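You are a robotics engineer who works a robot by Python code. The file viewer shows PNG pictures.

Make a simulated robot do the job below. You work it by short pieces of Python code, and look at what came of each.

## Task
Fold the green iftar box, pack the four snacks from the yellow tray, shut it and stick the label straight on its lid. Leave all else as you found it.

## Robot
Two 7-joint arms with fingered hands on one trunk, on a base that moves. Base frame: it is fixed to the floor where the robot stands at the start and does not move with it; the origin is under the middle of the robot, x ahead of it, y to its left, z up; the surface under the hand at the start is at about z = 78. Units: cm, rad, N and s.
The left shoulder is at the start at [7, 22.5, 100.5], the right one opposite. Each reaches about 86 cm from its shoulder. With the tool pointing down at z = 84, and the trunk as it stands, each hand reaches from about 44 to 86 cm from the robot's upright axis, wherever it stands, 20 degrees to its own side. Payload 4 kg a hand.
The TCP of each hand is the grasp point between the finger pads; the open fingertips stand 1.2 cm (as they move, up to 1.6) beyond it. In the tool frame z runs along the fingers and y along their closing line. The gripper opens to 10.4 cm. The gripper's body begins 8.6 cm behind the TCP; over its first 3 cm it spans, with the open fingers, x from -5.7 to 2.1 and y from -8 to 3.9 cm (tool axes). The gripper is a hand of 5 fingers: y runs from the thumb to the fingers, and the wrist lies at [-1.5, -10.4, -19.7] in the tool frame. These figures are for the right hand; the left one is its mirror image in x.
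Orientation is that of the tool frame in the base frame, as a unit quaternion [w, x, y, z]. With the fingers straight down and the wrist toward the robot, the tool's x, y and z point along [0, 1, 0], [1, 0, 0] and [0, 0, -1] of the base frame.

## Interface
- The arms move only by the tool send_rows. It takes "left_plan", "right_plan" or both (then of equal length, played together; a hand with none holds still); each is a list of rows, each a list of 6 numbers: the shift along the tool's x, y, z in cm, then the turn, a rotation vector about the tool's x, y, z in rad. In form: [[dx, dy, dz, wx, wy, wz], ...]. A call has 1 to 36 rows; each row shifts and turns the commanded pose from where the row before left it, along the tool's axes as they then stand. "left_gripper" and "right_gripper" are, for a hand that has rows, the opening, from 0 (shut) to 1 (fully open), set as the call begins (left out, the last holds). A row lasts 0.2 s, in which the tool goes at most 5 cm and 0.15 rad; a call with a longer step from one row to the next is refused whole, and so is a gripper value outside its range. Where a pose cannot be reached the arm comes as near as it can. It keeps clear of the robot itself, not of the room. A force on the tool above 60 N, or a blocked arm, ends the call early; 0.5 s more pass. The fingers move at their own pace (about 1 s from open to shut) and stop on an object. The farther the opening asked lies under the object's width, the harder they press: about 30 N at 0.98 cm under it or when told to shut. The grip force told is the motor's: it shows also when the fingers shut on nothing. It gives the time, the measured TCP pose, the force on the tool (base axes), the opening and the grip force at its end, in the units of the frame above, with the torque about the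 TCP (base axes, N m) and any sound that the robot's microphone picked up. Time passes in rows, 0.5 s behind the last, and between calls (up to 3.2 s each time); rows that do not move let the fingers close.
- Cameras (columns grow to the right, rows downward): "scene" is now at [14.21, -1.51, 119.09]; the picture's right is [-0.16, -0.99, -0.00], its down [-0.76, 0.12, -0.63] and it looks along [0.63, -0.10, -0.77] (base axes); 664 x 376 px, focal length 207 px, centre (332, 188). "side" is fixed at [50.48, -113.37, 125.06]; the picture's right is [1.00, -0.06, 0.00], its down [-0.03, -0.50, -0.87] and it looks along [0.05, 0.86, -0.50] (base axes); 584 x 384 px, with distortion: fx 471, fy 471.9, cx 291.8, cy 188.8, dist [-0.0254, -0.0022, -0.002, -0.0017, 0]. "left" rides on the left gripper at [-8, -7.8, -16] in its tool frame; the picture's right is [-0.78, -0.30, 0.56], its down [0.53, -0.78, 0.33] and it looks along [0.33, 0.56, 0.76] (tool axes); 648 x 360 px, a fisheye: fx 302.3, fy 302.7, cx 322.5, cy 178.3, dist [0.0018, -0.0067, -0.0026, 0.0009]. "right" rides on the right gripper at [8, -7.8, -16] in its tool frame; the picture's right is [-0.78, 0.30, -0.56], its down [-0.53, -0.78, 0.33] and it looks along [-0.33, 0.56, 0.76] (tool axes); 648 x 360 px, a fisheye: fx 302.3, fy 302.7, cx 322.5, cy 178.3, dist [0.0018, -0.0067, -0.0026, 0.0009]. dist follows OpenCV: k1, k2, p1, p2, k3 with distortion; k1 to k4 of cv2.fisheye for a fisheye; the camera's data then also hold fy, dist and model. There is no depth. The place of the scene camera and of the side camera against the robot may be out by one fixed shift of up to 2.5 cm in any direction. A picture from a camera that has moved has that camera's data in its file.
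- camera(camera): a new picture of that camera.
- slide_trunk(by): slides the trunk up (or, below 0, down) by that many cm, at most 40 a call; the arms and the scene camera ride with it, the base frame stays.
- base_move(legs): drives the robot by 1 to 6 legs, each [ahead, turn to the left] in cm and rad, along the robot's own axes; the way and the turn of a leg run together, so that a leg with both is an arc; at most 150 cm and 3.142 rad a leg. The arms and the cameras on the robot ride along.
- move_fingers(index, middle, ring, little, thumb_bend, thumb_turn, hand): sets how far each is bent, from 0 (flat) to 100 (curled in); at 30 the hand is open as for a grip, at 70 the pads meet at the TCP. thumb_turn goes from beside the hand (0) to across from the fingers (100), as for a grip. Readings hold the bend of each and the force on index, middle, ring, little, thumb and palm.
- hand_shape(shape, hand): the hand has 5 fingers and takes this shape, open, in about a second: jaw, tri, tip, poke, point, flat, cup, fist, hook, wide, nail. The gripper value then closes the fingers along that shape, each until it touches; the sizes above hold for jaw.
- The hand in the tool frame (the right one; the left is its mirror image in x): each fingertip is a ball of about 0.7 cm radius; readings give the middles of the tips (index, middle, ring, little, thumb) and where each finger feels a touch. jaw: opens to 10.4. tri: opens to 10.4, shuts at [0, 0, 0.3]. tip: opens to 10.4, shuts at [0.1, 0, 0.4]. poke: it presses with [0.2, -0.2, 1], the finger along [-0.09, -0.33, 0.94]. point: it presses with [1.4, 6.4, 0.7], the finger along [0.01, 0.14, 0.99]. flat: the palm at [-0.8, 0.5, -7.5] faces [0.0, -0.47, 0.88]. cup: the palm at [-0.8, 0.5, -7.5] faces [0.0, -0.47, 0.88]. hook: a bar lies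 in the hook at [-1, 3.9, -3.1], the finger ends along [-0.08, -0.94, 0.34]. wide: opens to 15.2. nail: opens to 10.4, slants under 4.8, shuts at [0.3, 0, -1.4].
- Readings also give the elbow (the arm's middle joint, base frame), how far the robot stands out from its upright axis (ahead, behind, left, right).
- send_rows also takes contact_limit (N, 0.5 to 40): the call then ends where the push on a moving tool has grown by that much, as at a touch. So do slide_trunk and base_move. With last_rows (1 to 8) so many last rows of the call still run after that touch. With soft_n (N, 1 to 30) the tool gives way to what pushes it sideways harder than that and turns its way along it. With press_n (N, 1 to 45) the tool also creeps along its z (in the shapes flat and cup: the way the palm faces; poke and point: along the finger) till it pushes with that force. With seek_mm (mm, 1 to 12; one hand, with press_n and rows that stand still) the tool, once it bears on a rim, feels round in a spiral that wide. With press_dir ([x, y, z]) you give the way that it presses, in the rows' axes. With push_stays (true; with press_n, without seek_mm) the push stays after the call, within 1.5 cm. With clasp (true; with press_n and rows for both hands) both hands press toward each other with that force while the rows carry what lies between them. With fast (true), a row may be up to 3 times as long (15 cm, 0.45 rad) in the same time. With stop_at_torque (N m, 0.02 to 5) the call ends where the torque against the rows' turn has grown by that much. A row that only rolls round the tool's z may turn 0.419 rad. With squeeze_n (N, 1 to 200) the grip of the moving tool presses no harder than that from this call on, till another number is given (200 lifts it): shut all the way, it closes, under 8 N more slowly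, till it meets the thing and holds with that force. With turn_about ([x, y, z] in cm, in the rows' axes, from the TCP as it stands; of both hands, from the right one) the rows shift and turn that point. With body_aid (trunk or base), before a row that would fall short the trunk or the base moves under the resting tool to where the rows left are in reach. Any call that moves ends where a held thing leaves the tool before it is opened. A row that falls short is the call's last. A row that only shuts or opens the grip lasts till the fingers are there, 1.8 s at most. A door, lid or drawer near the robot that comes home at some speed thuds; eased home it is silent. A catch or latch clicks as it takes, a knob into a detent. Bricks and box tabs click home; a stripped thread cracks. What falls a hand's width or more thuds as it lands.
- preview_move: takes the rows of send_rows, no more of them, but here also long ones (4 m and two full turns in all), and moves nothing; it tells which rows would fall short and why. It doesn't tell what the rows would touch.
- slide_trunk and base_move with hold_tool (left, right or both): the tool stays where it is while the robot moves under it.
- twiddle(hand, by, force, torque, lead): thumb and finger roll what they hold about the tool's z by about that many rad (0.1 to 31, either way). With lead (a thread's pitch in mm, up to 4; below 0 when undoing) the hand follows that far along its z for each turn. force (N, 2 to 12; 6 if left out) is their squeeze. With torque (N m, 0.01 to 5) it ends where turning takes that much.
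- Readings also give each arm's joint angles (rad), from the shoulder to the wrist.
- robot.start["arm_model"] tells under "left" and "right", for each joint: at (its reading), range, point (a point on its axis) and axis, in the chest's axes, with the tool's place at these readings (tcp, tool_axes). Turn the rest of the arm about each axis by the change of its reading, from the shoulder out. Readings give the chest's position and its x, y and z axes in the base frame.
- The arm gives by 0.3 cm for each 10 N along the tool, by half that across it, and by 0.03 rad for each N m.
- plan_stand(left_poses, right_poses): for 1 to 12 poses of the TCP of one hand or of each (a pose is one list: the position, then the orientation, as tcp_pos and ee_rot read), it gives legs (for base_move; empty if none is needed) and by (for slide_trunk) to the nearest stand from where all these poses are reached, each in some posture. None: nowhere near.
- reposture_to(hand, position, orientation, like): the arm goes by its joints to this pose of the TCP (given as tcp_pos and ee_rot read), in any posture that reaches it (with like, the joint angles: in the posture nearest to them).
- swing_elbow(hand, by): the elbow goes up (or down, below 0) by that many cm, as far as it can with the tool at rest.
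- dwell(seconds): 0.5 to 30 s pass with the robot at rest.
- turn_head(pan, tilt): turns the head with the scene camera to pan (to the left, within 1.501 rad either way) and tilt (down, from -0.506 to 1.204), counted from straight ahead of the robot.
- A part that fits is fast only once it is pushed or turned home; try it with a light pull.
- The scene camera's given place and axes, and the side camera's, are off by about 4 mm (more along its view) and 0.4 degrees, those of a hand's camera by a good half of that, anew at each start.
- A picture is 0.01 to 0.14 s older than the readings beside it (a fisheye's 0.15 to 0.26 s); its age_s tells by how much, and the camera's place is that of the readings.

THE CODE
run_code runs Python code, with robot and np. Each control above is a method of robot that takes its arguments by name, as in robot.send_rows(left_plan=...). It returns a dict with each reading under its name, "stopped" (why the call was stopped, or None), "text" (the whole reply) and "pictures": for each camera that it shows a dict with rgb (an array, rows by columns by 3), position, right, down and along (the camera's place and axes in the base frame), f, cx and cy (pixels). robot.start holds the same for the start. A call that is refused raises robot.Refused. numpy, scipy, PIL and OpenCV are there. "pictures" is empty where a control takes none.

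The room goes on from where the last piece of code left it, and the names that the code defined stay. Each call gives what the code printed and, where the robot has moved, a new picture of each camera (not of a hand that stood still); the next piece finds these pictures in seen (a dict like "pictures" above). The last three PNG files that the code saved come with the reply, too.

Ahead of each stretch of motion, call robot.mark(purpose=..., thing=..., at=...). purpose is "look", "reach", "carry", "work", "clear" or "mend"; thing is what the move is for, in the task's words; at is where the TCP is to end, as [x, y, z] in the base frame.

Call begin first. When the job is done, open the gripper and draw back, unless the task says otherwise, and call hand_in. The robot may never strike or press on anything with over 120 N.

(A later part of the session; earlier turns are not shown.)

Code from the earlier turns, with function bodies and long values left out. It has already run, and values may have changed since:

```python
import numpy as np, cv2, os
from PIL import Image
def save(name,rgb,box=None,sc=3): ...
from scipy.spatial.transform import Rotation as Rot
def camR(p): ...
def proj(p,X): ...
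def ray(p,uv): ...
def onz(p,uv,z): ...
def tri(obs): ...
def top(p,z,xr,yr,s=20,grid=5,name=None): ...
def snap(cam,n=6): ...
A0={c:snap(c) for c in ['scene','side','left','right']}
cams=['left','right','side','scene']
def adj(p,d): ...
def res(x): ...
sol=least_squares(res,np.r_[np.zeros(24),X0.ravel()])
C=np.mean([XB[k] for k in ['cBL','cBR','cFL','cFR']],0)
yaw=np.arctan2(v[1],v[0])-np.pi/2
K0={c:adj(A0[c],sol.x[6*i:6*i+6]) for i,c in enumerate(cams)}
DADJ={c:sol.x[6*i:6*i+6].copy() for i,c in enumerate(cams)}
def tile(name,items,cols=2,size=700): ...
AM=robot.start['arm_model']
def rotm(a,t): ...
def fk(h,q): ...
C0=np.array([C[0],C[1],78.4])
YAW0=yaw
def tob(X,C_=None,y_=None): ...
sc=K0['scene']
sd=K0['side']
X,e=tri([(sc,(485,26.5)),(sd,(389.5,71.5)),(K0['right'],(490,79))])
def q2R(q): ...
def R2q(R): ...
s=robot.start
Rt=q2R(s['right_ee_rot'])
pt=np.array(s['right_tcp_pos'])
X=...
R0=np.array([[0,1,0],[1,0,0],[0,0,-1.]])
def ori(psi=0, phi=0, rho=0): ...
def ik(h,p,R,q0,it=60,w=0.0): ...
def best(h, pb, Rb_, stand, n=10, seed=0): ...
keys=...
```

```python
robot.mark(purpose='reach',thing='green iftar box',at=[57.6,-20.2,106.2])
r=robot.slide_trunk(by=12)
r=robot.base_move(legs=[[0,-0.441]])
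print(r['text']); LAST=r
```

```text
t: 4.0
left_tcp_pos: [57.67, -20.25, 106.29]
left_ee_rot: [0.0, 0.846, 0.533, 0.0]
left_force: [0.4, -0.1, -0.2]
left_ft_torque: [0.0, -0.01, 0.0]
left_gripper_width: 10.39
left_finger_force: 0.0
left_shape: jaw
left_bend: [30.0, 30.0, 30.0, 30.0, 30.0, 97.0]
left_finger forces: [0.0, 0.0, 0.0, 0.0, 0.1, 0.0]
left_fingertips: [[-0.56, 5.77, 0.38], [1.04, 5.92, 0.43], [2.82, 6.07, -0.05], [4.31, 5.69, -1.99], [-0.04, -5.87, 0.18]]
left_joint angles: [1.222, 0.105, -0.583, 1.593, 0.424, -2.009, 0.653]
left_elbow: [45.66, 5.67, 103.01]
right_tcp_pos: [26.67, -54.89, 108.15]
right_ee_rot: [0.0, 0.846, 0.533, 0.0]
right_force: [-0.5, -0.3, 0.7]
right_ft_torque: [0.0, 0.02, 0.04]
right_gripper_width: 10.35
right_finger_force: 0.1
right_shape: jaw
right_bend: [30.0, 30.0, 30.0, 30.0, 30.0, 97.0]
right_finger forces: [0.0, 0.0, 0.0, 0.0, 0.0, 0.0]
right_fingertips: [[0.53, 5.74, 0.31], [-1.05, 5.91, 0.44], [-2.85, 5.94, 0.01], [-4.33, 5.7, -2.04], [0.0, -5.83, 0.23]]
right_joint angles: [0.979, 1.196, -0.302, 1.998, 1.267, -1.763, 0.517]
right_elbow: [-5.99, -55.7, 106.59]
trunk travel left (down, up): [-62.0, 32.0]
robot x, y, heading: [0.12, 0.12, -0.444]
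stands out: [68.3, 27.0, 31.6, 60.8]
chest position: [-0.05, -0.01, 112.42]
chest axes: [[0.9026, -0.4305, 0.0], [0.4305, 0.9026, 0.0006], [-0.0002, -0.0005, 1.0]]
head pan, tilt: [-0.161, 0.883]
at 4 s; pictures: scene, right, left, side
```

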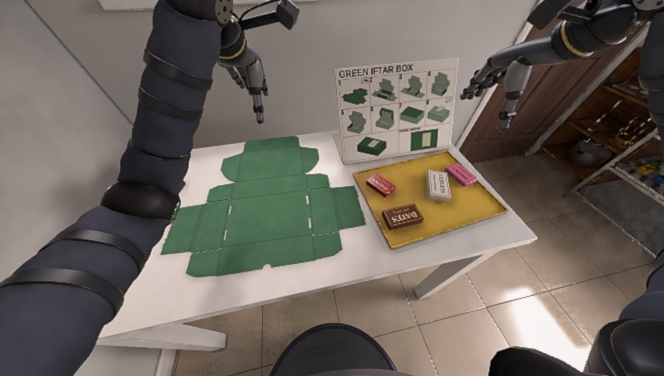

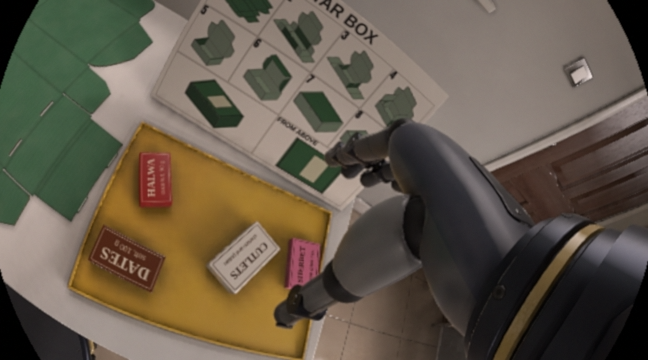

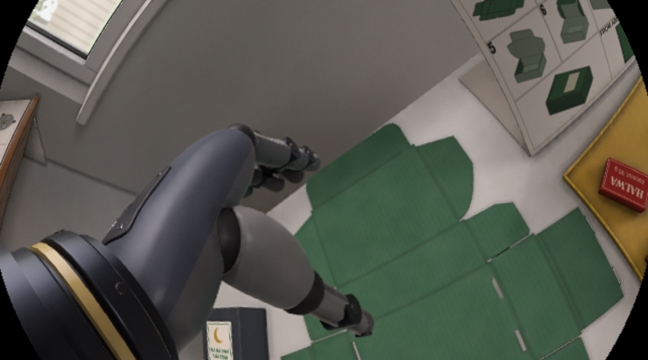

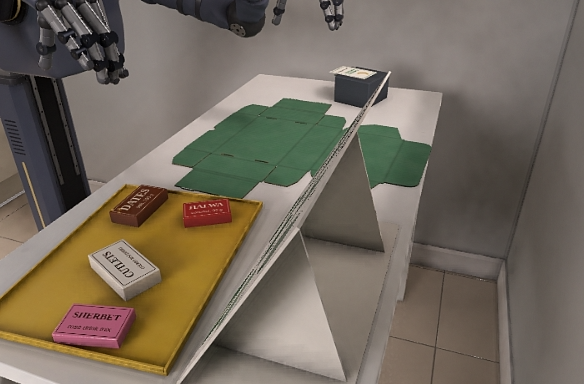

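```python
A1={c:snap(c,4) for c in cams}
Rb0=rotm([0,0,1],YAW0)
def frb(X): return C0+np.array(X)@Rb0.T
def plane(p,o,ex,ey,w,h,s):
    a,b=np.meshgrid(np.arange(0,w,1/s),np.arange(0,h,1/s))
    X=o+a[...,None]*ex+b[...,None]*ey
    uv=proj(p,X.reshape(-1,3)).astype(np.float32).reshape(a.shape+(2,))
    return cv2.remap(p['rgb'],uv[...,0]-.5,uv[...,1]-.5,cv2.INTER_CUBIC)
TL=frb([31.8,-24.6,26.4]);BL=frb([18.1,-25.7,0]);BR=frb([20.6,-67.8,0])
ex=(BR-BL)/np.linalg.norm(BR-BL); ey=(BL-TL)/np.linalg.norm(BL-TL)
Image.fromarray(plane(A1['right'],TL-ex-ey,ex,ey,45,32,32)).save('a.png')
Image.fromarray(plane(A1['scene'],TL-ex-ey,ex,ey,45,32,32)).save('b.png')
def topb(p,z,ur,vr,s=20,grid=5,name=None,segs=None):
    im=plane(p,frb([ur[1],vr[1],z]),-Rb0[:,1],-Rb0[:,0],vr[1]-vr[0],ur[1]-ur[0],s).copy()
    if grid:
        for u in np.arange(np.ceil(ur[0]/grid)*grid,ur[1],grid):
            r=int(round((ur[1]-u)*s)); cv2.putText(im,'%g'%u,(2,r),0,0.45,(255,255,0),1)
            for v in np.arange(np.ceil(vr[0]/grid)*grid,vr[1],grid):
                cv2.drawMarker(im,(int(round((vr[1]-v)*s)),r),(255,255,0),cv2.MARKER_CROSS,7,1)
        for v in np.arange(np.ceil(vr[0]/grid)*grid,vr[1],grid): cv2.putText(im,'%g'%v,(int(round((vr[1]-v)*s)),14),0,0.45,(255,255,0),1)
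    if name: Image.fromarray(im).save(name)
    return im
Image.fromarray(np.vstack([topb(A1[c],0.2,(-18,20),(-35,30),s=18) for c in ['left','right']])).save('c.png')
```

```text
at 4 s; pictures: a.png, b.png, c.png
```

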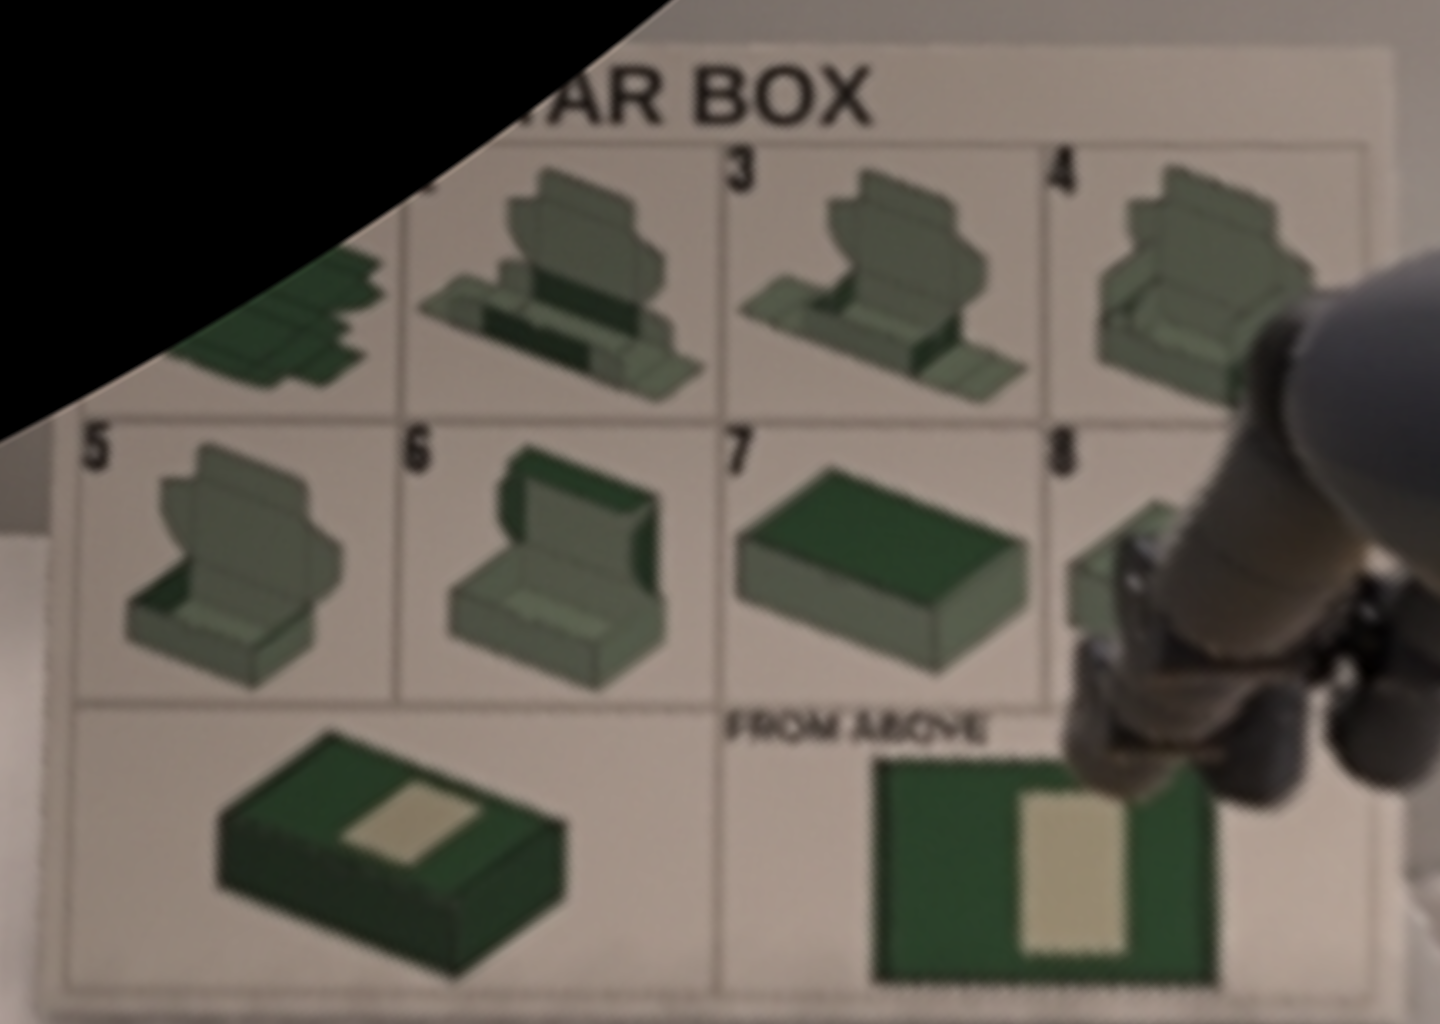

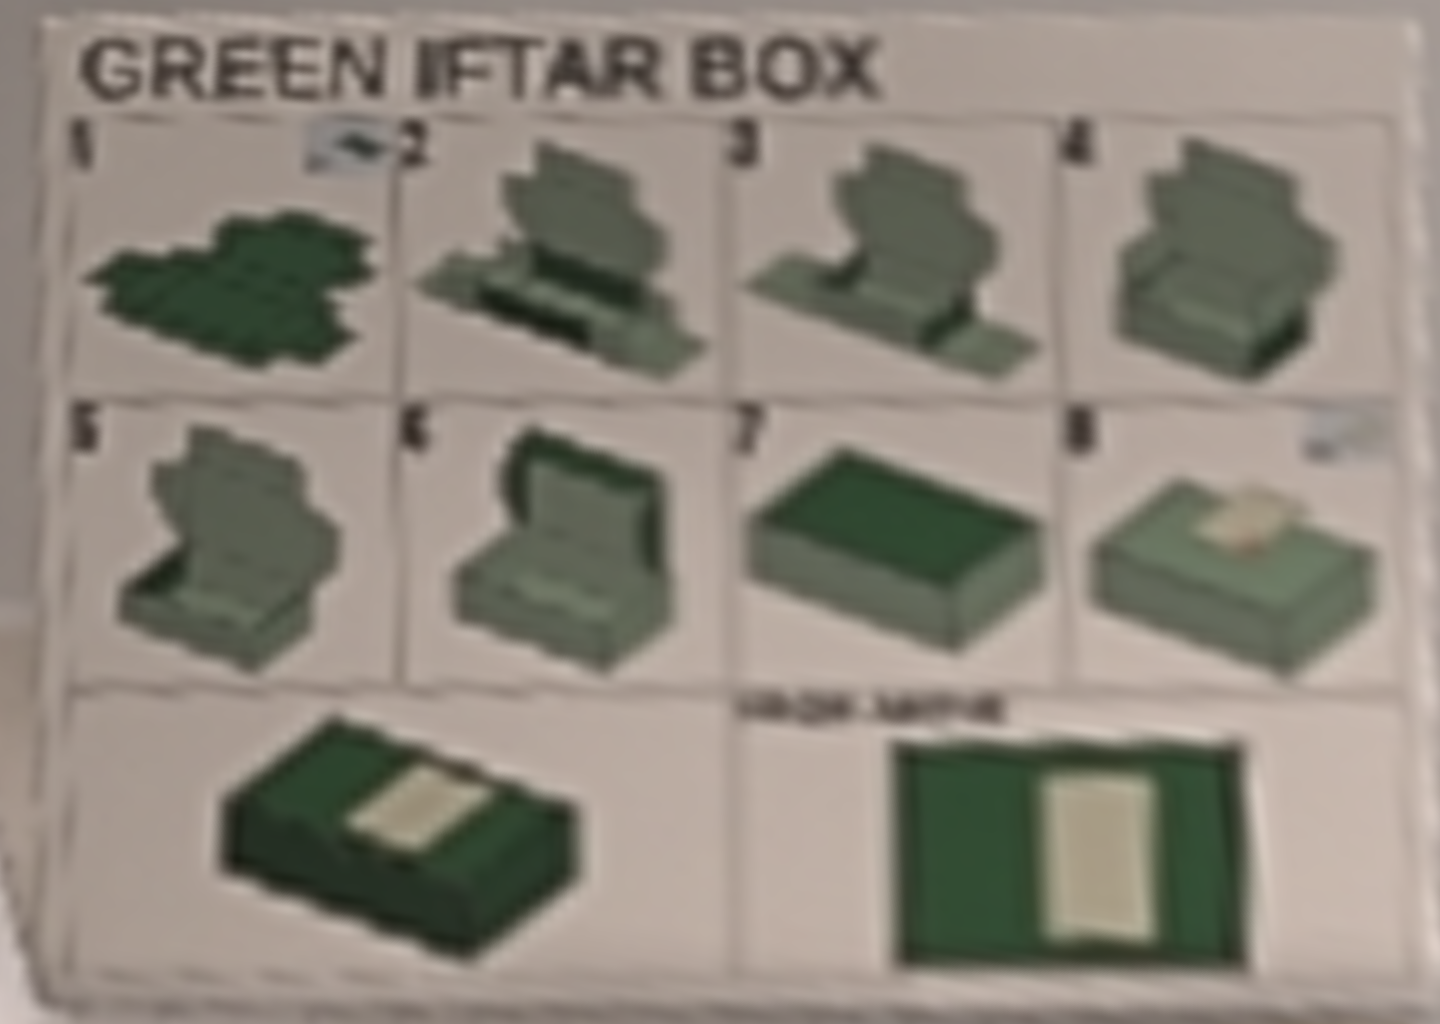

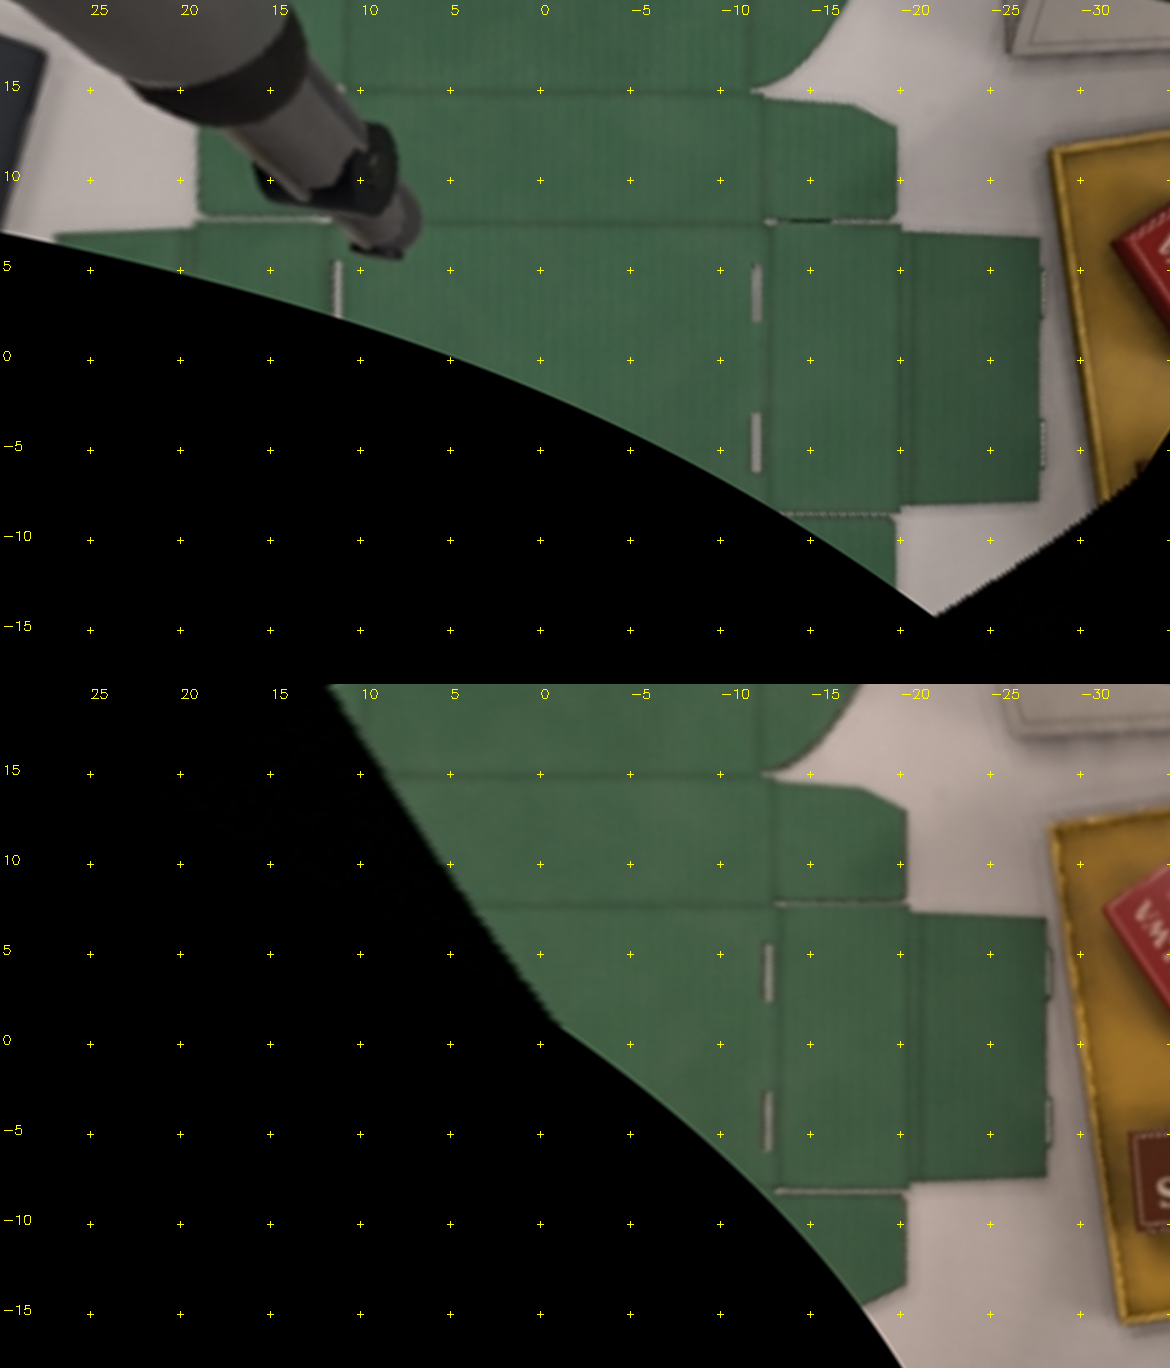

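```python
from scipy.interpolate import CubicSpline, PchipInterpolator
from scipy.spatial.transform import Slerp, RotationSpline
C0=frb([-0.35,-0.5,0]); 
def pose(h,r=None):
    r=LAST if r is None else r
    return tob(r[h+'_tcp_pos']), Rb0.T@q2R(r[h+'_ee_rot'])
def eul(R):
    M=R@R0.T; a=Rot.from_matrix(M).as_euler('ZXY',degrees=True); return np.array([a[0],-a[2],a[1]])
def tips(h,r=None):
    r=LAST if r is None else r; p,R=pose(h,r); return p+np.array(r[h+'_fingertips'])@R.T
def sample(way,n=None,v=3.5,w=0.11,ease=True,lin=False):
    # way: list of (p,R), first is the start; smooth path through them
    ps=np.array([a for a,b in way],float); Rs=Rot.from_matrix(np.array([b for a,b in way]))
    d=np.array([max(np.linalg.norm(ps[i+1]-ps[i])/v,(Rs[i].inv()*Rs[i+1]).magnitude()/w,1e-3) for i in range(len(ps)-1)])
    t=np.r_[0,np.cumsum(d)]
    fp=(lambda s:np.array([np.interp(s,t,ps[:,k]) for k in range(3)]).T) if lin or len(ps)==2 else PchipInterpolator(t,ps)
    fr=Slerp(t,Rs)
    auto=n is None
    if auto: n=max(1,int(np.ceil(t[-1]*(1.15 if ease else 1)-1e-6)))
    while True:
        u=np.linspace(0,1,n+1)
        if ease and n>3: u=0.6*u+0.4*(1-np.cos(np.pi*u))/2
        s=np.clip(u*t[-1],0,t[-1]); Pp=fp(s); RR=fr(s)
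        if not auto or (np.linalg.norm(np.diff(Pp,axis=0),axis=1).max()<4.9 and (RR[:-1].inv()*RR[1:]).magnitude().max()<0.147): break
        n+=1
    return list(zip(Pp,RR.as_matrix()))
def torows(seq):
    return [[float(x) for x in np.r_[a[1].T@(b[0]-a[0]),Rot.from_matrix(a[1].T@b[1]).as_rotvec()]] for a,b in zip(seq[:-1],seq[1:])]
CMD={}
def start(h): return CMD.get(h) or pose(h)
def plan(L=None,R=None,n=None,**k):
    ways={h:[start(h)]+[(np.array(p,float),Q) for p,Q in w] for h,w in (('left',L),('right',R)) if w is not None}
    if n is None: n=max(len(sample(w,**k))-1 for w in ways.values())
    return {h:sample(w,n=n,**k) for h,w in ways.items()}
def prev(pl):
    r=robot.preview_move(**{h+'_plan':torows(s) for h,s in pl.items()}); print(len(list(pl.values())[0])-1,'rows;',r['text'][:900])
def show(r=None,hs=('left','right')):
    r=LAST if r is None else r
    extra=[l for l in r['text'].split('\n') if not l.startswith(('left_','right_','trunk','robot x','stands','chest','head pan'))]
    print(' | '.join(extra))
    for h in hs:
        p,R=pose(h,r); print(h,'p',p.round(2),'eul',eul(R).round(1),'F',(Rb0.T@np.array(r[h+'_force'])).round(1),'w',r[h+'_gripper_width'],'ff',r[h+'_finger forces'],'q',np.round(r[h+'_joint angles'],2).tolist(),'el',tob(r[h+'_elbow']).round(0))
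        print('   tips',tips(h,r).round(2).tolist())
        for k in r:
            if k.startswith(h) and ('touch' in k or 'mean' in k): print('   ',k,r[k])
def run(pl,lg=None,rg=None,hold=0,quiet=False,**k):
    global LAST
    a={h+'_plan':torows(s)+[[0.]*6]*hold for h,s in pl.items()}
    if lg is not None: a['left_gripper']=lg
    if rg is not None: a['right_gripper']=rg
    r=robot.send_rows(**a,**k); LAST=r
    for h,s in pl.items():
        CMD[h]=None if (r['stopped'] or 'press_n' in k or 'soft_n' in k or 'fall short' in r['text'] or 'fell short' in r['text']) else s[-1]
    if not quiet: show(r,list(pl))
    return r
def do(f,**k):
    global LAST
    LAST=getattr(robot,f)(**k); return LAST
def mark(purpose,thing,p): robot.mark(purpose=purpose,thing=thing,at=[round(float(x),1) for x in frb(p)])
show()
pl=plan(L=[((2,6.5,5),ori(-75,5))],R=[((-12,-22,14),ori(5,10)),((-14,-7.5,5),ori(0,10))]); prev(pl)
```

```text
t: 4.0
left p [11.44 -4.41 27.89] eul [-0.2 -0.   0. ] F [ 0.4  0.1 -0.2] w 10.39 ff [0.0, 0.0, 0.0, 0.0, 0.1, 0.0] q [1.22, 0.1, -0.58, 1.59, 0.42, -2.01, 0.65] el [-11.  14.  25.]
   tips [[17.2, -4.99, 27.51], [17.36, -3.39, 27.46], [17.52, -1.61, 27.94], [17.14, -0.12, 29.88], [5.57, -4.43, 27.71]]
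right p [ -1.74 -48.99  29.75] eul [-0.2 -0.   0. ] F [-0.3 -0.5  0.7] w 10.35 ff [0.0, 0.0, 0.0, 0.0, 0.0, 0.0] q [0.98, 1.2, -0.3, 2.0, 1.27, -1.76, 0.52] el [-31. -64.  28.]
   tips [[4.0, -48.48, 29.44], [4.17, -50.06, 29.31], [4.19, -51.86, 29.74], [3.95, -53.34, 31.79], [-7.57, -48.97, 29.52]]
17 rows; right hand would fall short: row 7, 8, 9, 10, 11, 12, 13, 14, 15, 16, 17 (row 7: joint 4 at its end (1 is at the shoulder); short by 3.0 cm and 0.017 rad; another posture of the arm reaches the last pose; with body_aid the robot looks for a place from which the rows are in reach)
left fingertips at the last pose, as now bent (base frame): [[52.1, -12.0, 83.6], [53.7, -12.4, 83.5], [55.4, -12.8, 83.9], [57.0, -12.6, 85.8], [54.8, -0.6, 82.7]]
right fingertips at the last pose, as now bent (base frame): [[38.8, -14.1, 84.1], [38.2, -15.7, 84.0], [37.4, -17.2, 84.4], [36.3, -18.3, 86.2], [28.1, -9.7, 82.1]]
at 4 s; pictures: scene, side
```

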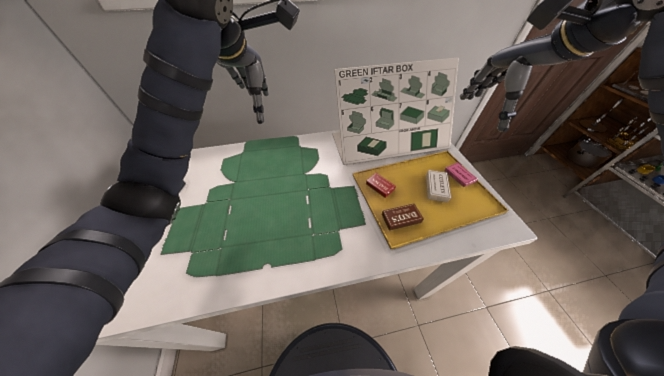

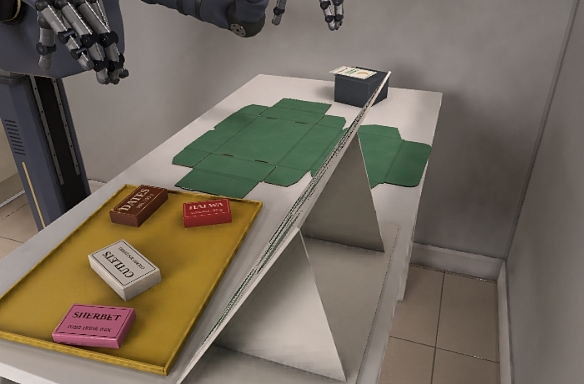

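```python
for psi,phi in [(15,5),(25,10),(15,15)]:
    pl=plan(L=[((2,6.5,5),ori(-75,5))],R=[((-5,-26,14),ori(psi*0.8,phi/2)),((-13,-6.5,4),ori(psi,phi))]); prev(pl)
```

```text
17 rows; every row is in reach
left fingertips at the last pose, as now bent (base frame): [[52.1, -12.0, 83.6], [53.7, -12.4, 83.5], [55.4, -12.8, 83.9], [57.0, -12.6, 85.8], [54.8, -0.6, 82.7]]
right fingertips at the last pose, as now bent (base frame): [[40.5, -12.1, 82.5], [40.3, -13.8, 82.4], [40.0, -15.5, 82.8], [39.4, -16.9, 84.7], [29.0, -10.6, 81.6]]
17 rows; every row is in reach
left fingertips at the last pose, as now bent (base frame): [[52.1, -12.0, 83.6], [53.7, -12.4, 83.5], [55.4, -12.8, 83.9], [57.0, -12.6, 85.8], [54.8, -0.6, 82.7]]
right fingertips at the last pose, as now bent (base frame): [[40.5, -11.1, 83.1], [40.6, -12.8, 83.0], [40.5, -14.5, 83.4], [40.0, -16.0, 85.2], [28.9, -11.7, 81.1]]
17 rows; every row is in reach
left fingertips at the last pose, as now bent (base frame): [[52.1, -12.0, 83.6], [53.7, -12.4, 83.5], [55.4, -12.8, 83.9], [57.0, -12.6, 85.8], [54.8, -0.6, 82.7]]
right fingertips at the last pose, as now bent (base frame): [[40.4, -12.1, 83.6], [40.2, -13.8, 83.5], [39.8, -15.5, 83.9], [38.8, -16.8, 85.7], [29.1, -10.7, 80.6]]
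at 4 s; pictures: scene, side
```

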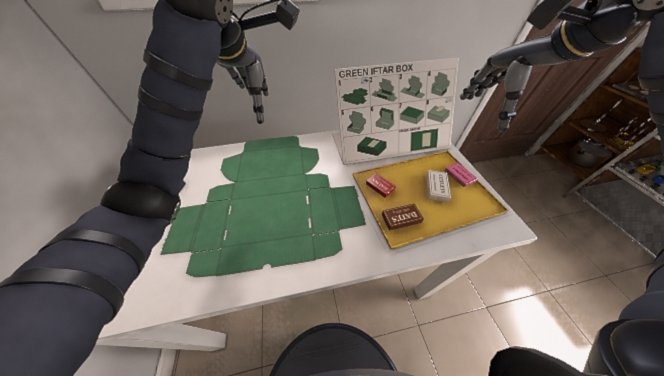

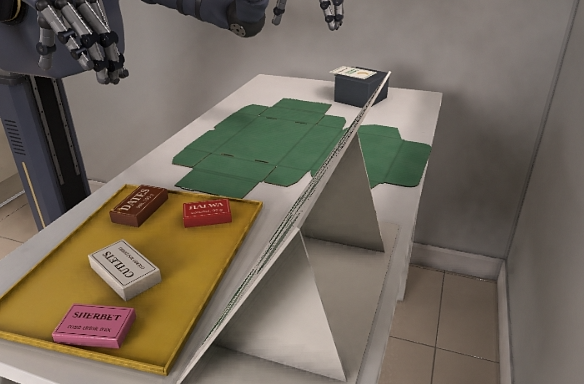

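```python
mark('reach','green iftar box: front wall',(-13,-6.5,4))
do('hand_shape',shape='nail',hand='right')
pl=plan(L=[((2,6.5,3.5),ori(-75,0))],R=[((-5,-26,14),ori(12,7)),((-13,-6.5,4),ori(15,15))])
r=run(pl,lg=0.5,rg=0.36); print(r['right_fingertips'],r['right_bend'],r['left_fingertips'],r['left_bend'])
```

```text
t: 9.0 | left joints allow a turn about the tool's z of: [2.618, -1.92] | right joints allow a turn about the tool's z of: [0.698, -5.061]
left p [1.97 6.62 3.4 ] eul [-75.   -0.    0.2] F [ 0.2 -0.8  0. ] w 5.15 ff [0.0, 0.0, 0.0, 0.0, 0.0, 0.0] q [0.65, 0.7, -0.58, 1.73, 1.35, -1.4, -0.7] el [-25.  32.  15.]
   tips [[2.24, 3.33, 3.07], [3.87, 3.76, 2.99], [5.42, 4.13, 3.39], [6.91, 4.35, 4.6], [1.12, 9.88, 3.14]]
right p [-13.01  -6.62   3.88] eul [15.3 14.7  0.1] F [ 0.8 -0.2 -0.2] w 3.74 ff [0.0, 0.1, 0.0, 0.0, 0.0, 0.0] q [0.58, 0.26, -1.38, 2.31, -0.2, -1.78, 1.12] el [-24. -40.   7.]
   tips [[-10.93, -5.98, 5.92], [-14.28, -7.85, 8.35], [-14.42, -9.69, 9.03], [-14.36, -10.74, 9.73], [-15.88, -7.33, 4.73]]
[[0.08, 2.62, -1.42], [-0.84, -0.36, -4.72], [-2.57, -0.79, -5.54], [-3.6, -0.83, -6.27], [0.08, -2.64, -1.57]] [66.0, 93.0, 95.0, 96.0, 45.0, 100.0] [[-0.59, 3.25, 0.33], [1.09, 3.26, 0.41], [2.69, 3.3, 0.02], [4.19, 3.48, -1.18], [0.02, -3.37, 0.26]] [50.0, 50.0, 50.0, 50.0, 50.0, 100.0]
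at 9 s; pictures: scene, right, left, side
```

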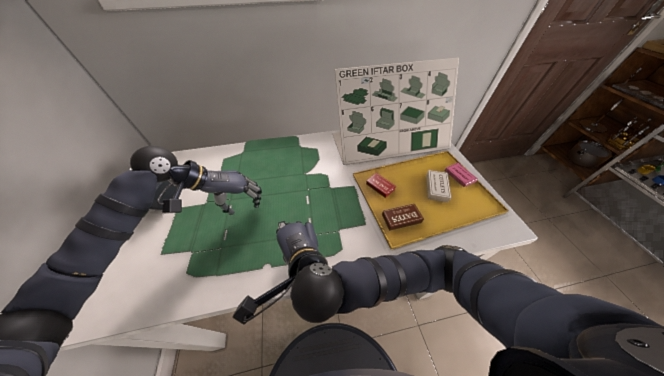

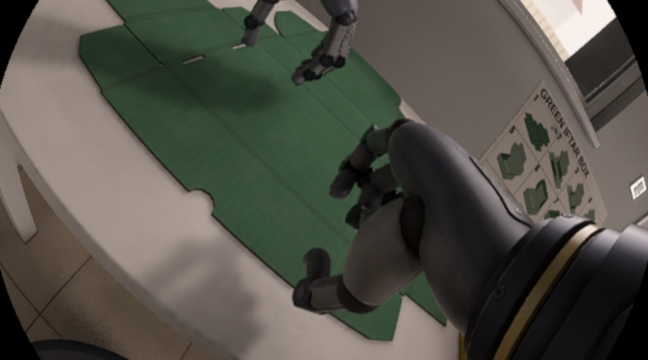

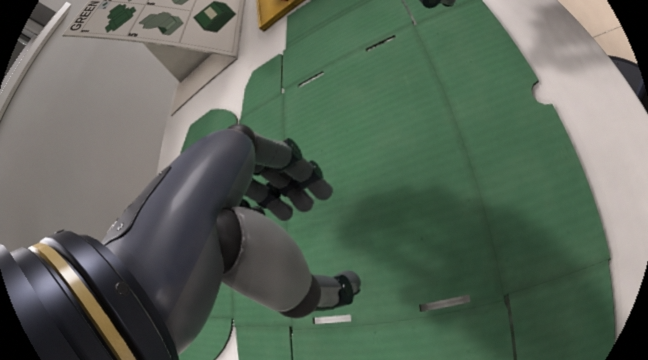

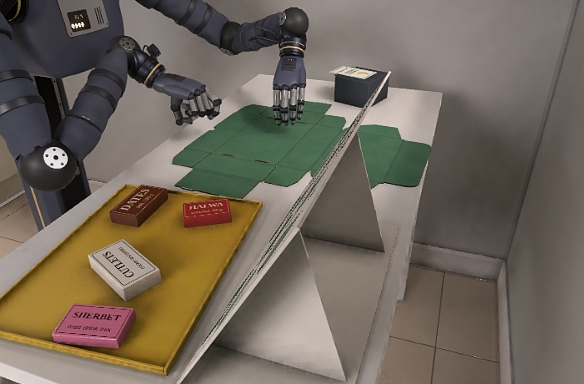

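```python
A2={c:snap(c,4) for c in cams}
def dots(p,X,col=(255,0,0),rgb=None):
    im=(p['rgb'] if rgb is None else rgb).copy()
    for u,v in proj(p,frb(X)): cv2.circle(im,(int(u),int(v)),0,col,-1)
    return im
tile('a.png',[(dots(A2['right'],tips('right')),(275,230,365,325)),(dots(A2['right'],tips('right')),(315,125,405,225)),(A2['side']['rgb'],(155,70,235,135)),(A2['left']['rgb'],(400,0,480,40))])
Image.fromarray(np.vstack([topb(A2[c],0.2,(-20,12),(-25,25),s=22) for c in ['left','right']])).save('b.png')
```

```text
at 9 s; pictures: a.png, b.png
```

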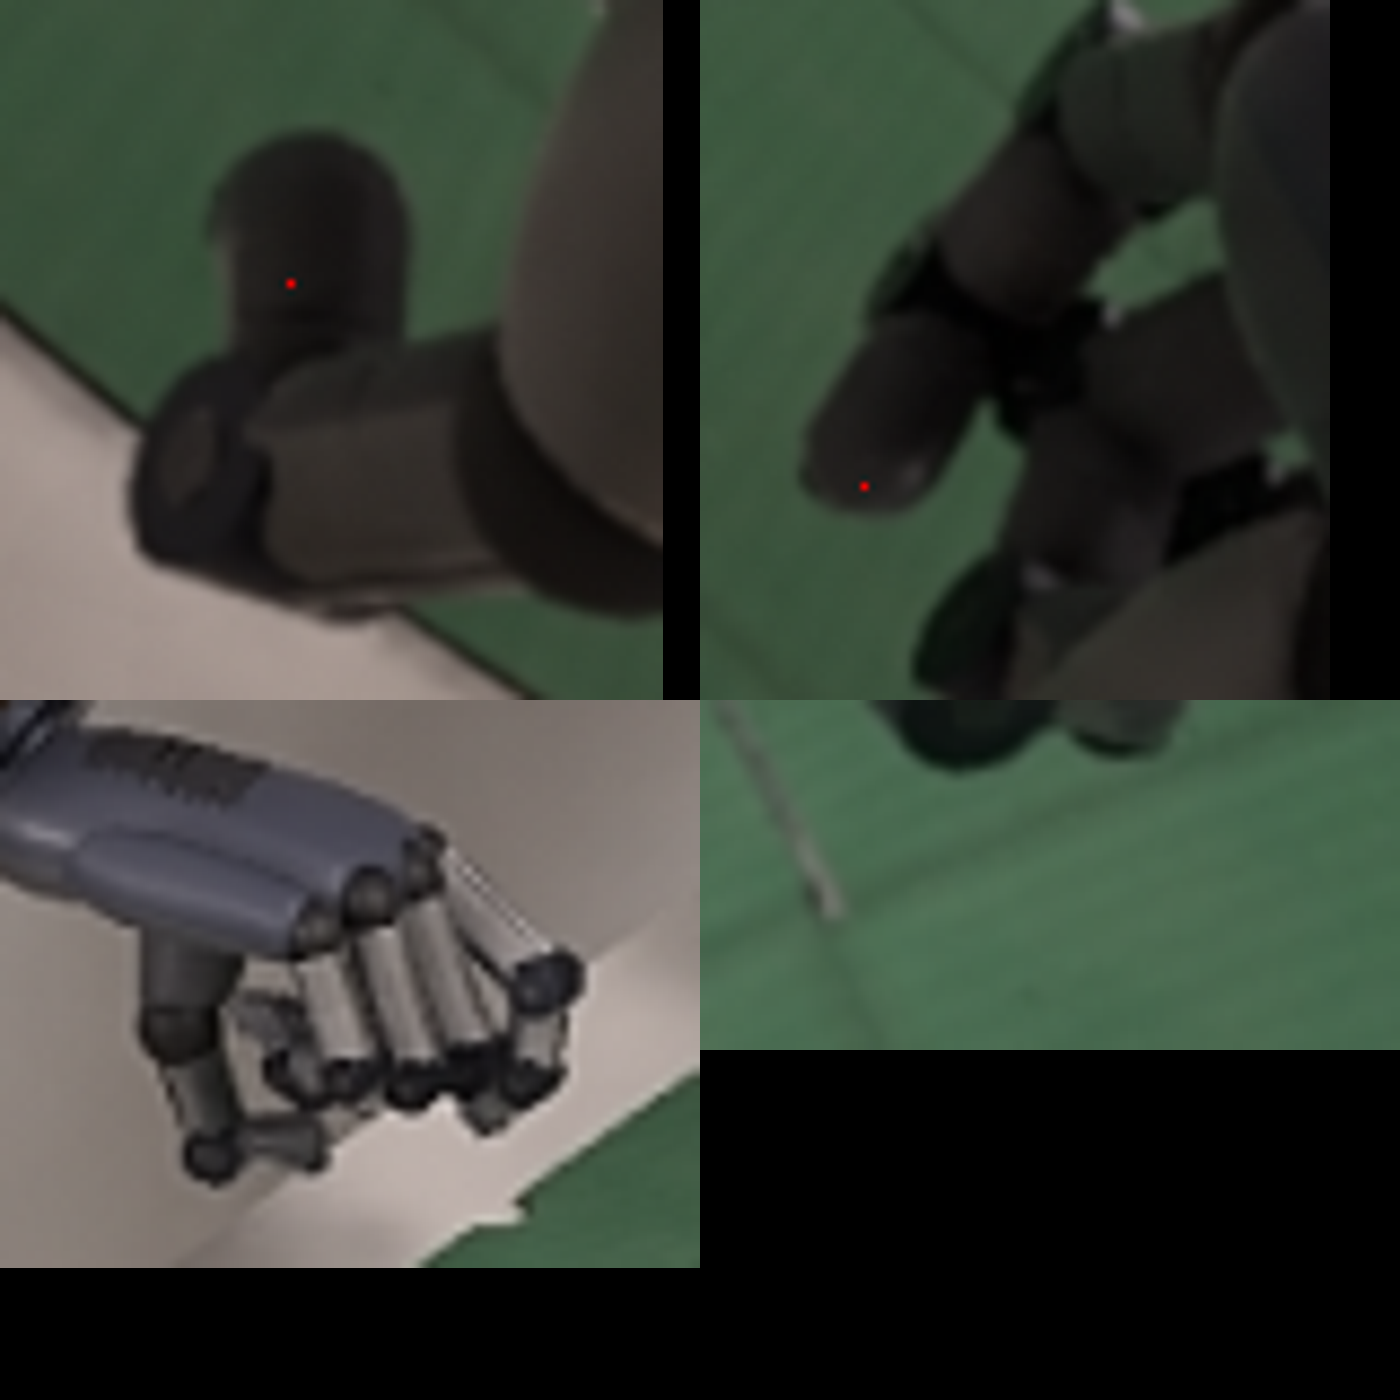

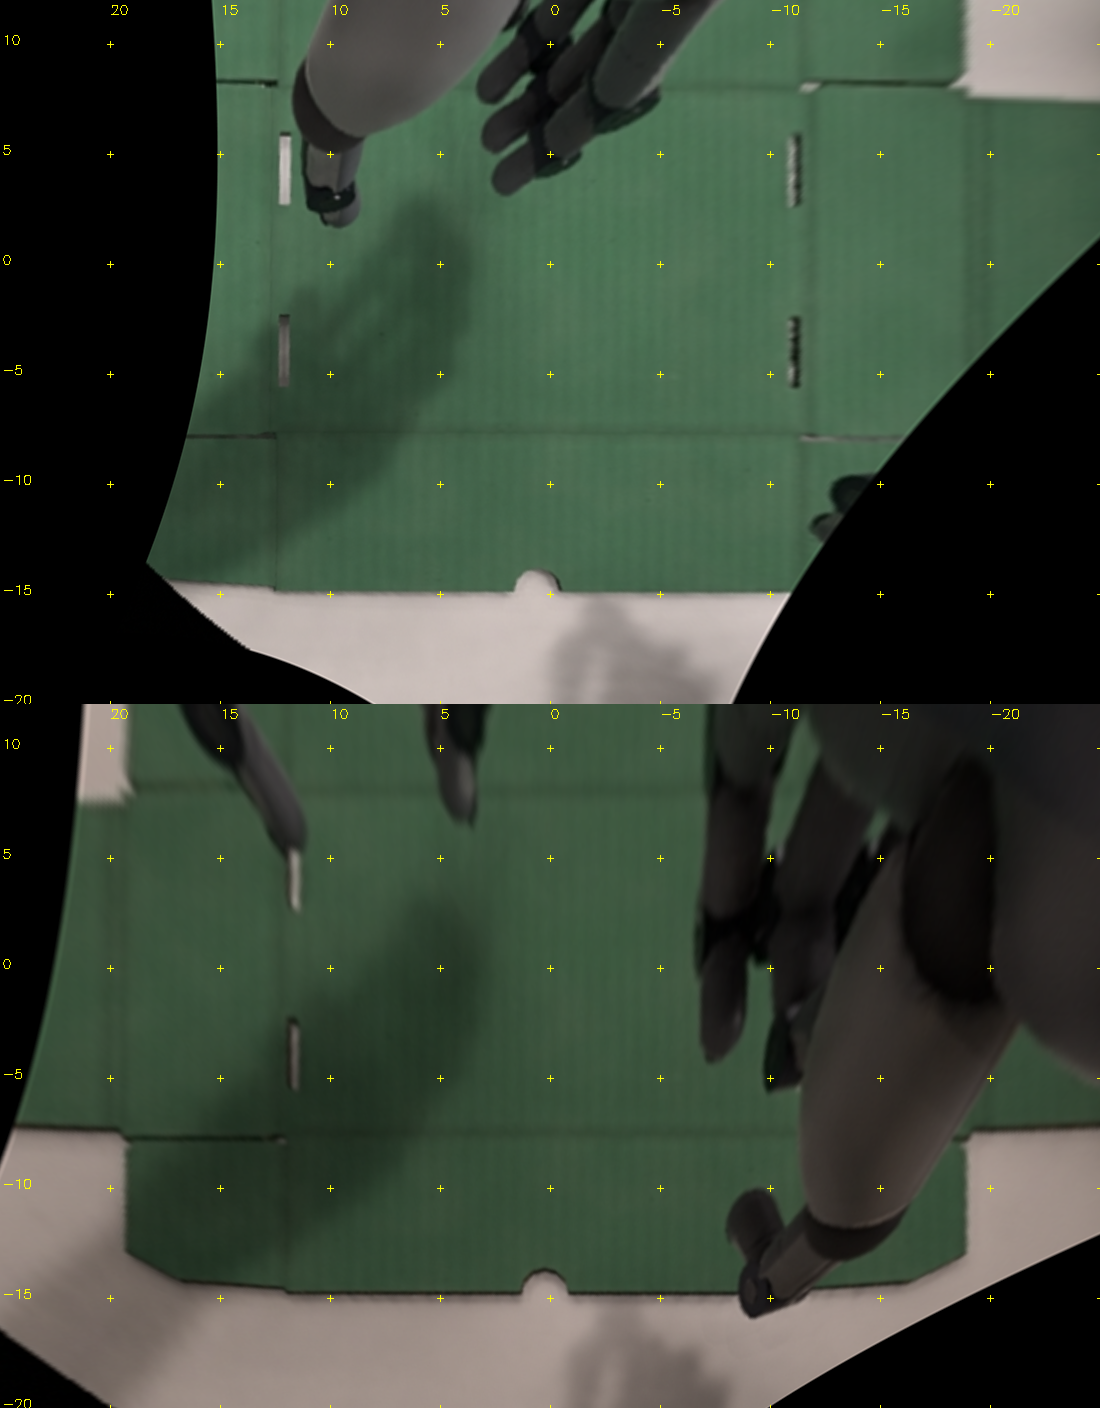

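```python
pr,Rr=pose('right')
sd2=adj(A2['side'],DADJ['side'])
for n,(a,b) in dict(IP=((212,455),(215,490)),tip=((303,438),(315,225)),nail=((320,467),(212,215)),MCP=((180,335),(560,500))).items():
    uvs=(155+a[0]/8.75,70+a[1]/8.75); uvr=(275+b[0]/7.37,230+b[1]/7.37)
    def onx(p,uv,x=0.08):
        d=Rr.T@Rb0.T@ray(p,uv); o=Rr.T@(tob(p['position'])-pr); return (o+d*(x-o[0])/d[0]).round(2)
    print(n,onx(sd2,uvs),onx(A2['right'],uvr))
for n,a in dict(iM=(425,150),iP=(548,280),iD=(532,380),iT=(487,410),mP=(480,365),rP=(412,385),lP=(345,380)).items(): print(n,onx(sd2,(155+a[0]/8.75,70+a[1]/8.75),{'i':0.2,'m':-1.1,'r':-2.8,'l':-4.2}[n[0]]))
g=lambda im:np.clip(255*(im/255.)**0.55,0,255).astype(np.uint8)
tile('a.png',[(g(A2['side']['rgb']),(168,100,200,132)),(g(A2['side']['rgb']),(196,95,228,127)),(g(A2['right']['rgb']),(285,240,345,320)),(g(A2['right']['rgb']),(320,145,380,205))])
```

```text
IP [ 0.08 -4.65 -2.02] [ 0.08 -4.36 -1.45]
tip [ 0.08 -2.04 -1.95] [ 0.08 -2.13 -1.59]
nail [ 0.08 -1.89 -1.09] [ 0.08 -1.81  0.18]
MCP [ 0.08 -4.24 -5.33] [ 0.08 -4.52 -5.56]
iM [ 0.2   3.86 -8.54]
iP [ 0.2   5.82 -4.62]
iD [ 0.2   4.5  -2.15]
iT [ 0.2   3.04 -1.62]
mP [-1.1   3.82 -3.23]
rP [-2.8   2.6  -3.62]
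lP [-4.2   1.56 -4.54]
at 9 s; pictures: a.png
```

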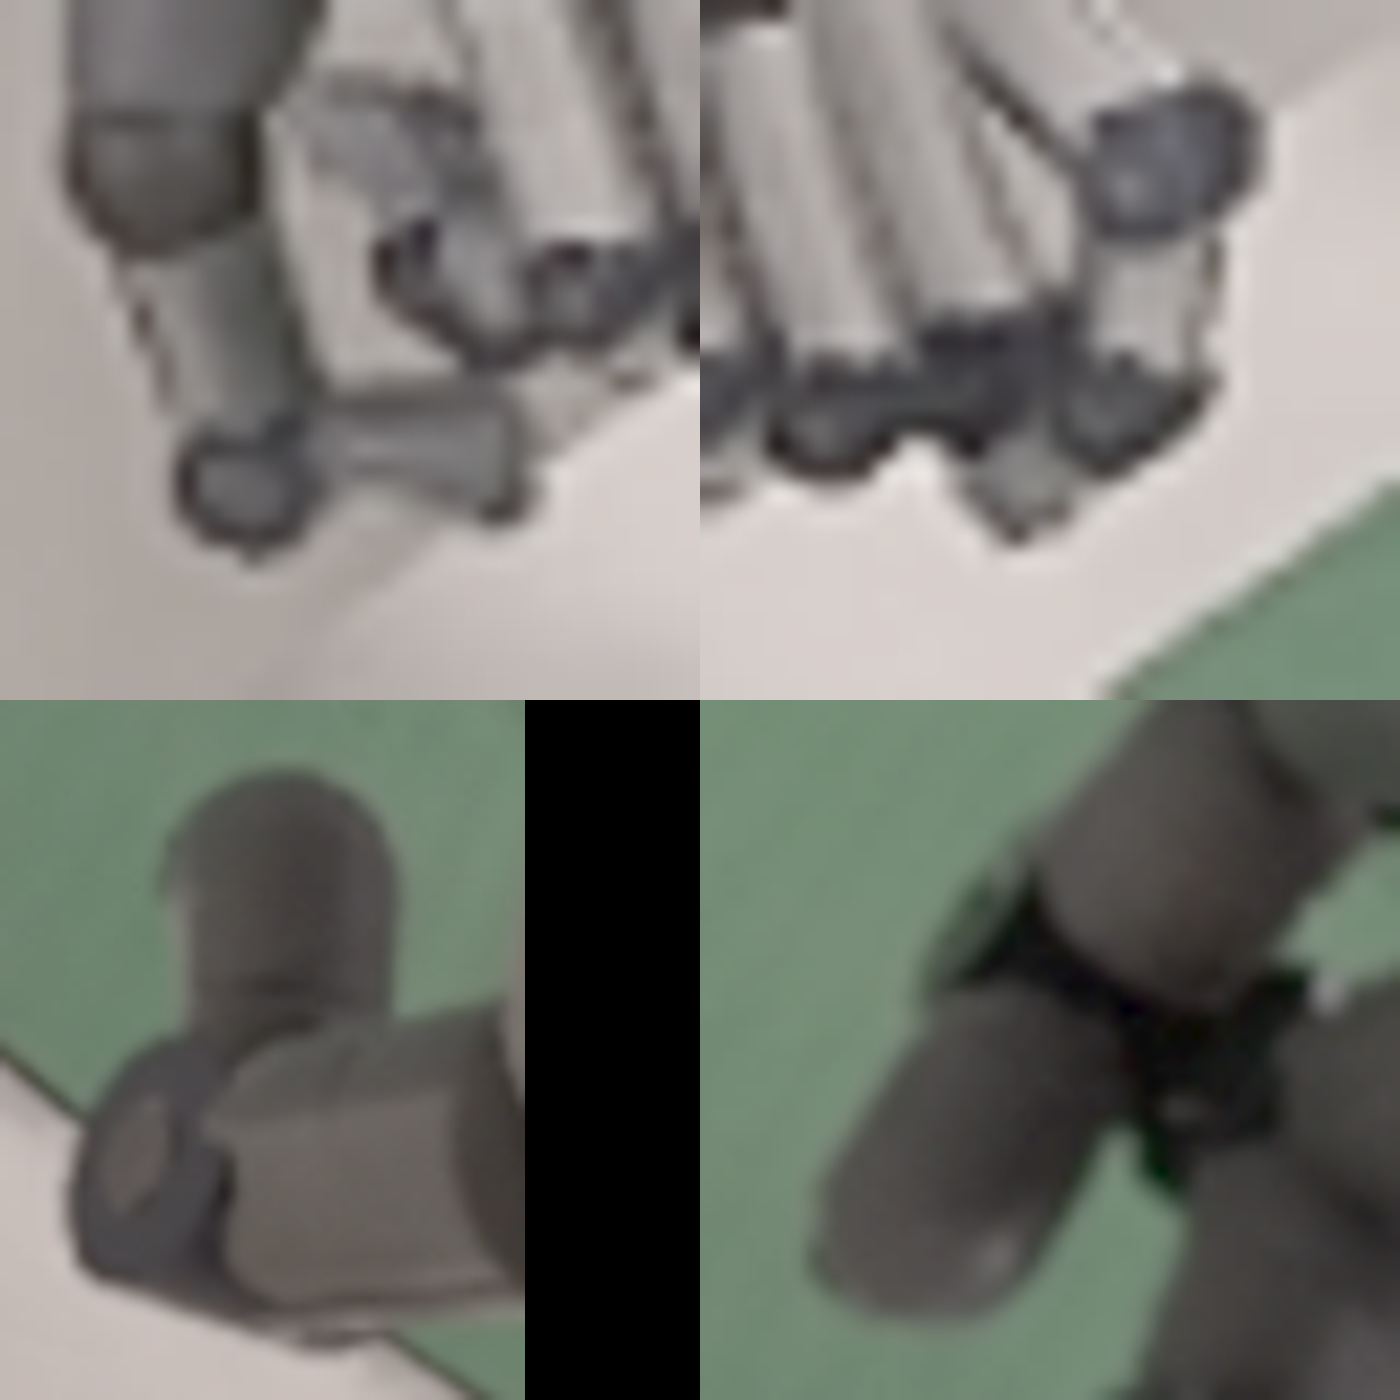

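```python
mark('reach','green iftar box: front wall',(-14.2,-6.5,0))
do('swing_elbow',hand='right',by=14); 
do('move_fingers',hand='right',index=88); show(); print(LAST['right_fingertips'])
mark('work','green iftar box: hold the floor down',(2,6.5,1.2))
r=run(plan(L=[((2,6.5,2.0),ori(-75,0))],n=2),hold=6,press_n=10,push_stays=True)
print(r['text'])
```

```text
t: 11.9
left p [1.91 6.52 3.39] eul [-74.8  -0.    0.1] F [ 0.9 -0.5 -0.1] w 5.15 ff [0.0, 0.1, 0.1, 0.1, 0.0, 0.1] q [0.65, 0.7, -0.58, 1.73, 1.34, -1.4, -0.69] el [-25.  32.  14.]
   tips [[2.19, 3.23, 3.06], [3.81, 3.66, 2.98], [5.36, 4.04, 3.37], [6.86, 4.26, 4.58], [1.04, 9.78, 3.13]]
    left_mean force [0.07, 0.05, -0.05]
right p [-12.98  -6.62   3.85] eul [15.3 14.8  0. ] F [ 1.3  0.5 -0.5] w 0.82 ff [0.1, 0.0, 0.1, 0.0, 0.0, 0.0] q [1.2, 0.24, -1.85, 2.31, 0.17, -1.79, 1.76] el [-12. -39.  22.]
   tips [[-14.39, -6.44, 6.16], [-14.26, -7.84, 8.32], [-14.41, -9.67, 9.0], [-14.35, -10.73, 9.7], [-15.85, -7.32, 4.69]]
    right_mean force [-0.09, -0.21, 0.23]
[[0.55, -0.68, -2.57], [-0.84, -0.36, -4.72], [-2.57, -0.79, -5.54], [-3.6, -0.83, -6.27], [0.08, -2.64, -1.57]]
t: 13.9 | left joints allow a turn about the tool's z of: [2.618, -2.094]
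left p [1.95 6.38 1.13] eul [-74.8   0.1   0.2] F [-1.3  0.   9.4] w 5.2 ff [7.8, 0.0, 0.1, 0.0, 1.8, 0.1] q [0.61, 0.69, -0.59, 1.7, 1.32, -1.36, -0.74] el [-26.  32.  14.]
   tips [[2.23, 3.09, 0.8], [3.88, 3.47, 0.85], [5.41, 3.9, 1.13], [6.9, 4.12, 2.33], [1.04, 9.62, 0.84]]
    left_mean force [-0.27, 0.15, 8.87]
    left_touch [[-0.98, 3.36, 1.23], None, None, None, [-0.32, -3.79, 1.16]]
t: 13.9
left_tcp_pos: [53.72, -6.44, 79.53]
left_ee_rot: [0.001, 0.996, -0.089, 0.002]
left_force: [-1.2, 0.6, 9.4]
left_mean force: [-0.27, 0.15, 8.87]
left_still pressing with: 10
left_ft_torque: [-0.1, 0.07, -0.01]
left_gripper_width: 5.2
left_finger_force: 0.0
left_shape: jaw
left_bend: [51.0, 50.0, 50.0, 50.0, 50.0, 100.0]
left_finger forces: [7.8, 0.0, 0.1, 0.0, 1.8, 0.1]
left_fingertips: [[-0.59, 3.25, 0.33], [1.1, 3.31, 0.29], [2.69, 3.3, 0.02], [4.19, 3.48, -1.18], [-0.03, -3.37, 0.28]]
left_touch: [[-0.98, 3.36, 1.23], -, -, -, [-0.32, -3.79, 1.16]]
left_joint angles: [0.614, 0.686, -0.592, 1.7, 1.325, -1.356, -0.735]
left_elbow: [39.72, 28.18, 91.94]
right_tcp_pos: [34.58, -11.79, 82.29]
right_ee_rot: [0.099, 0.76, 0.637, 0.084]
right_force: [-0.1, 0.7, 0.0]
right_mean force: [-0.07, 0.03, -0.09]
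right_ft_torque: [0.01, 0.02, 0.0]
right_gripper_width: 0.63
right_finger_force: 0.0
right_shape: fingers
right_bend: [88.0, 93.0, 95.0, 96.0, 45.0, 100.0]
right_finger forces: [0.0, 0.0, 0.0, 0.0, 0.0, 0.0]
right_fingertips: [[0.46, -1.59, -3.38], [-0.84, -0.36, -4.72], [-2.57, -0.79, -5.54], [-3.6, -0.83, -6.27], [0.08, -2.64, -1.57]]
right_joint angles: [1.196, 0.237, -1.852, 2.311, 0.173, -1.789, 1.763]
right_elbow: [21.27, -41.69, 99.82]
left joints allow a turn about the tool's z of: [2.618, -2.094]
trunk travel left (down, up): [-62.0, 32.0]
robot x, y, heading: [0.12, 0.12, -0.444]
stands out: [57.8, 27.0, 50.6, 35.9]
chest position: [-0.03, -0.05, 112.51]
chest axes: [[0.9027, -0.4303, 0.001], [0.4303, 0.9027, 0.0003], [-0.001, 0.0001, 1.0]]
head pan, tilt: [-0.161, 0.883]
at 14 s; pictures: scene, right, left, side
```

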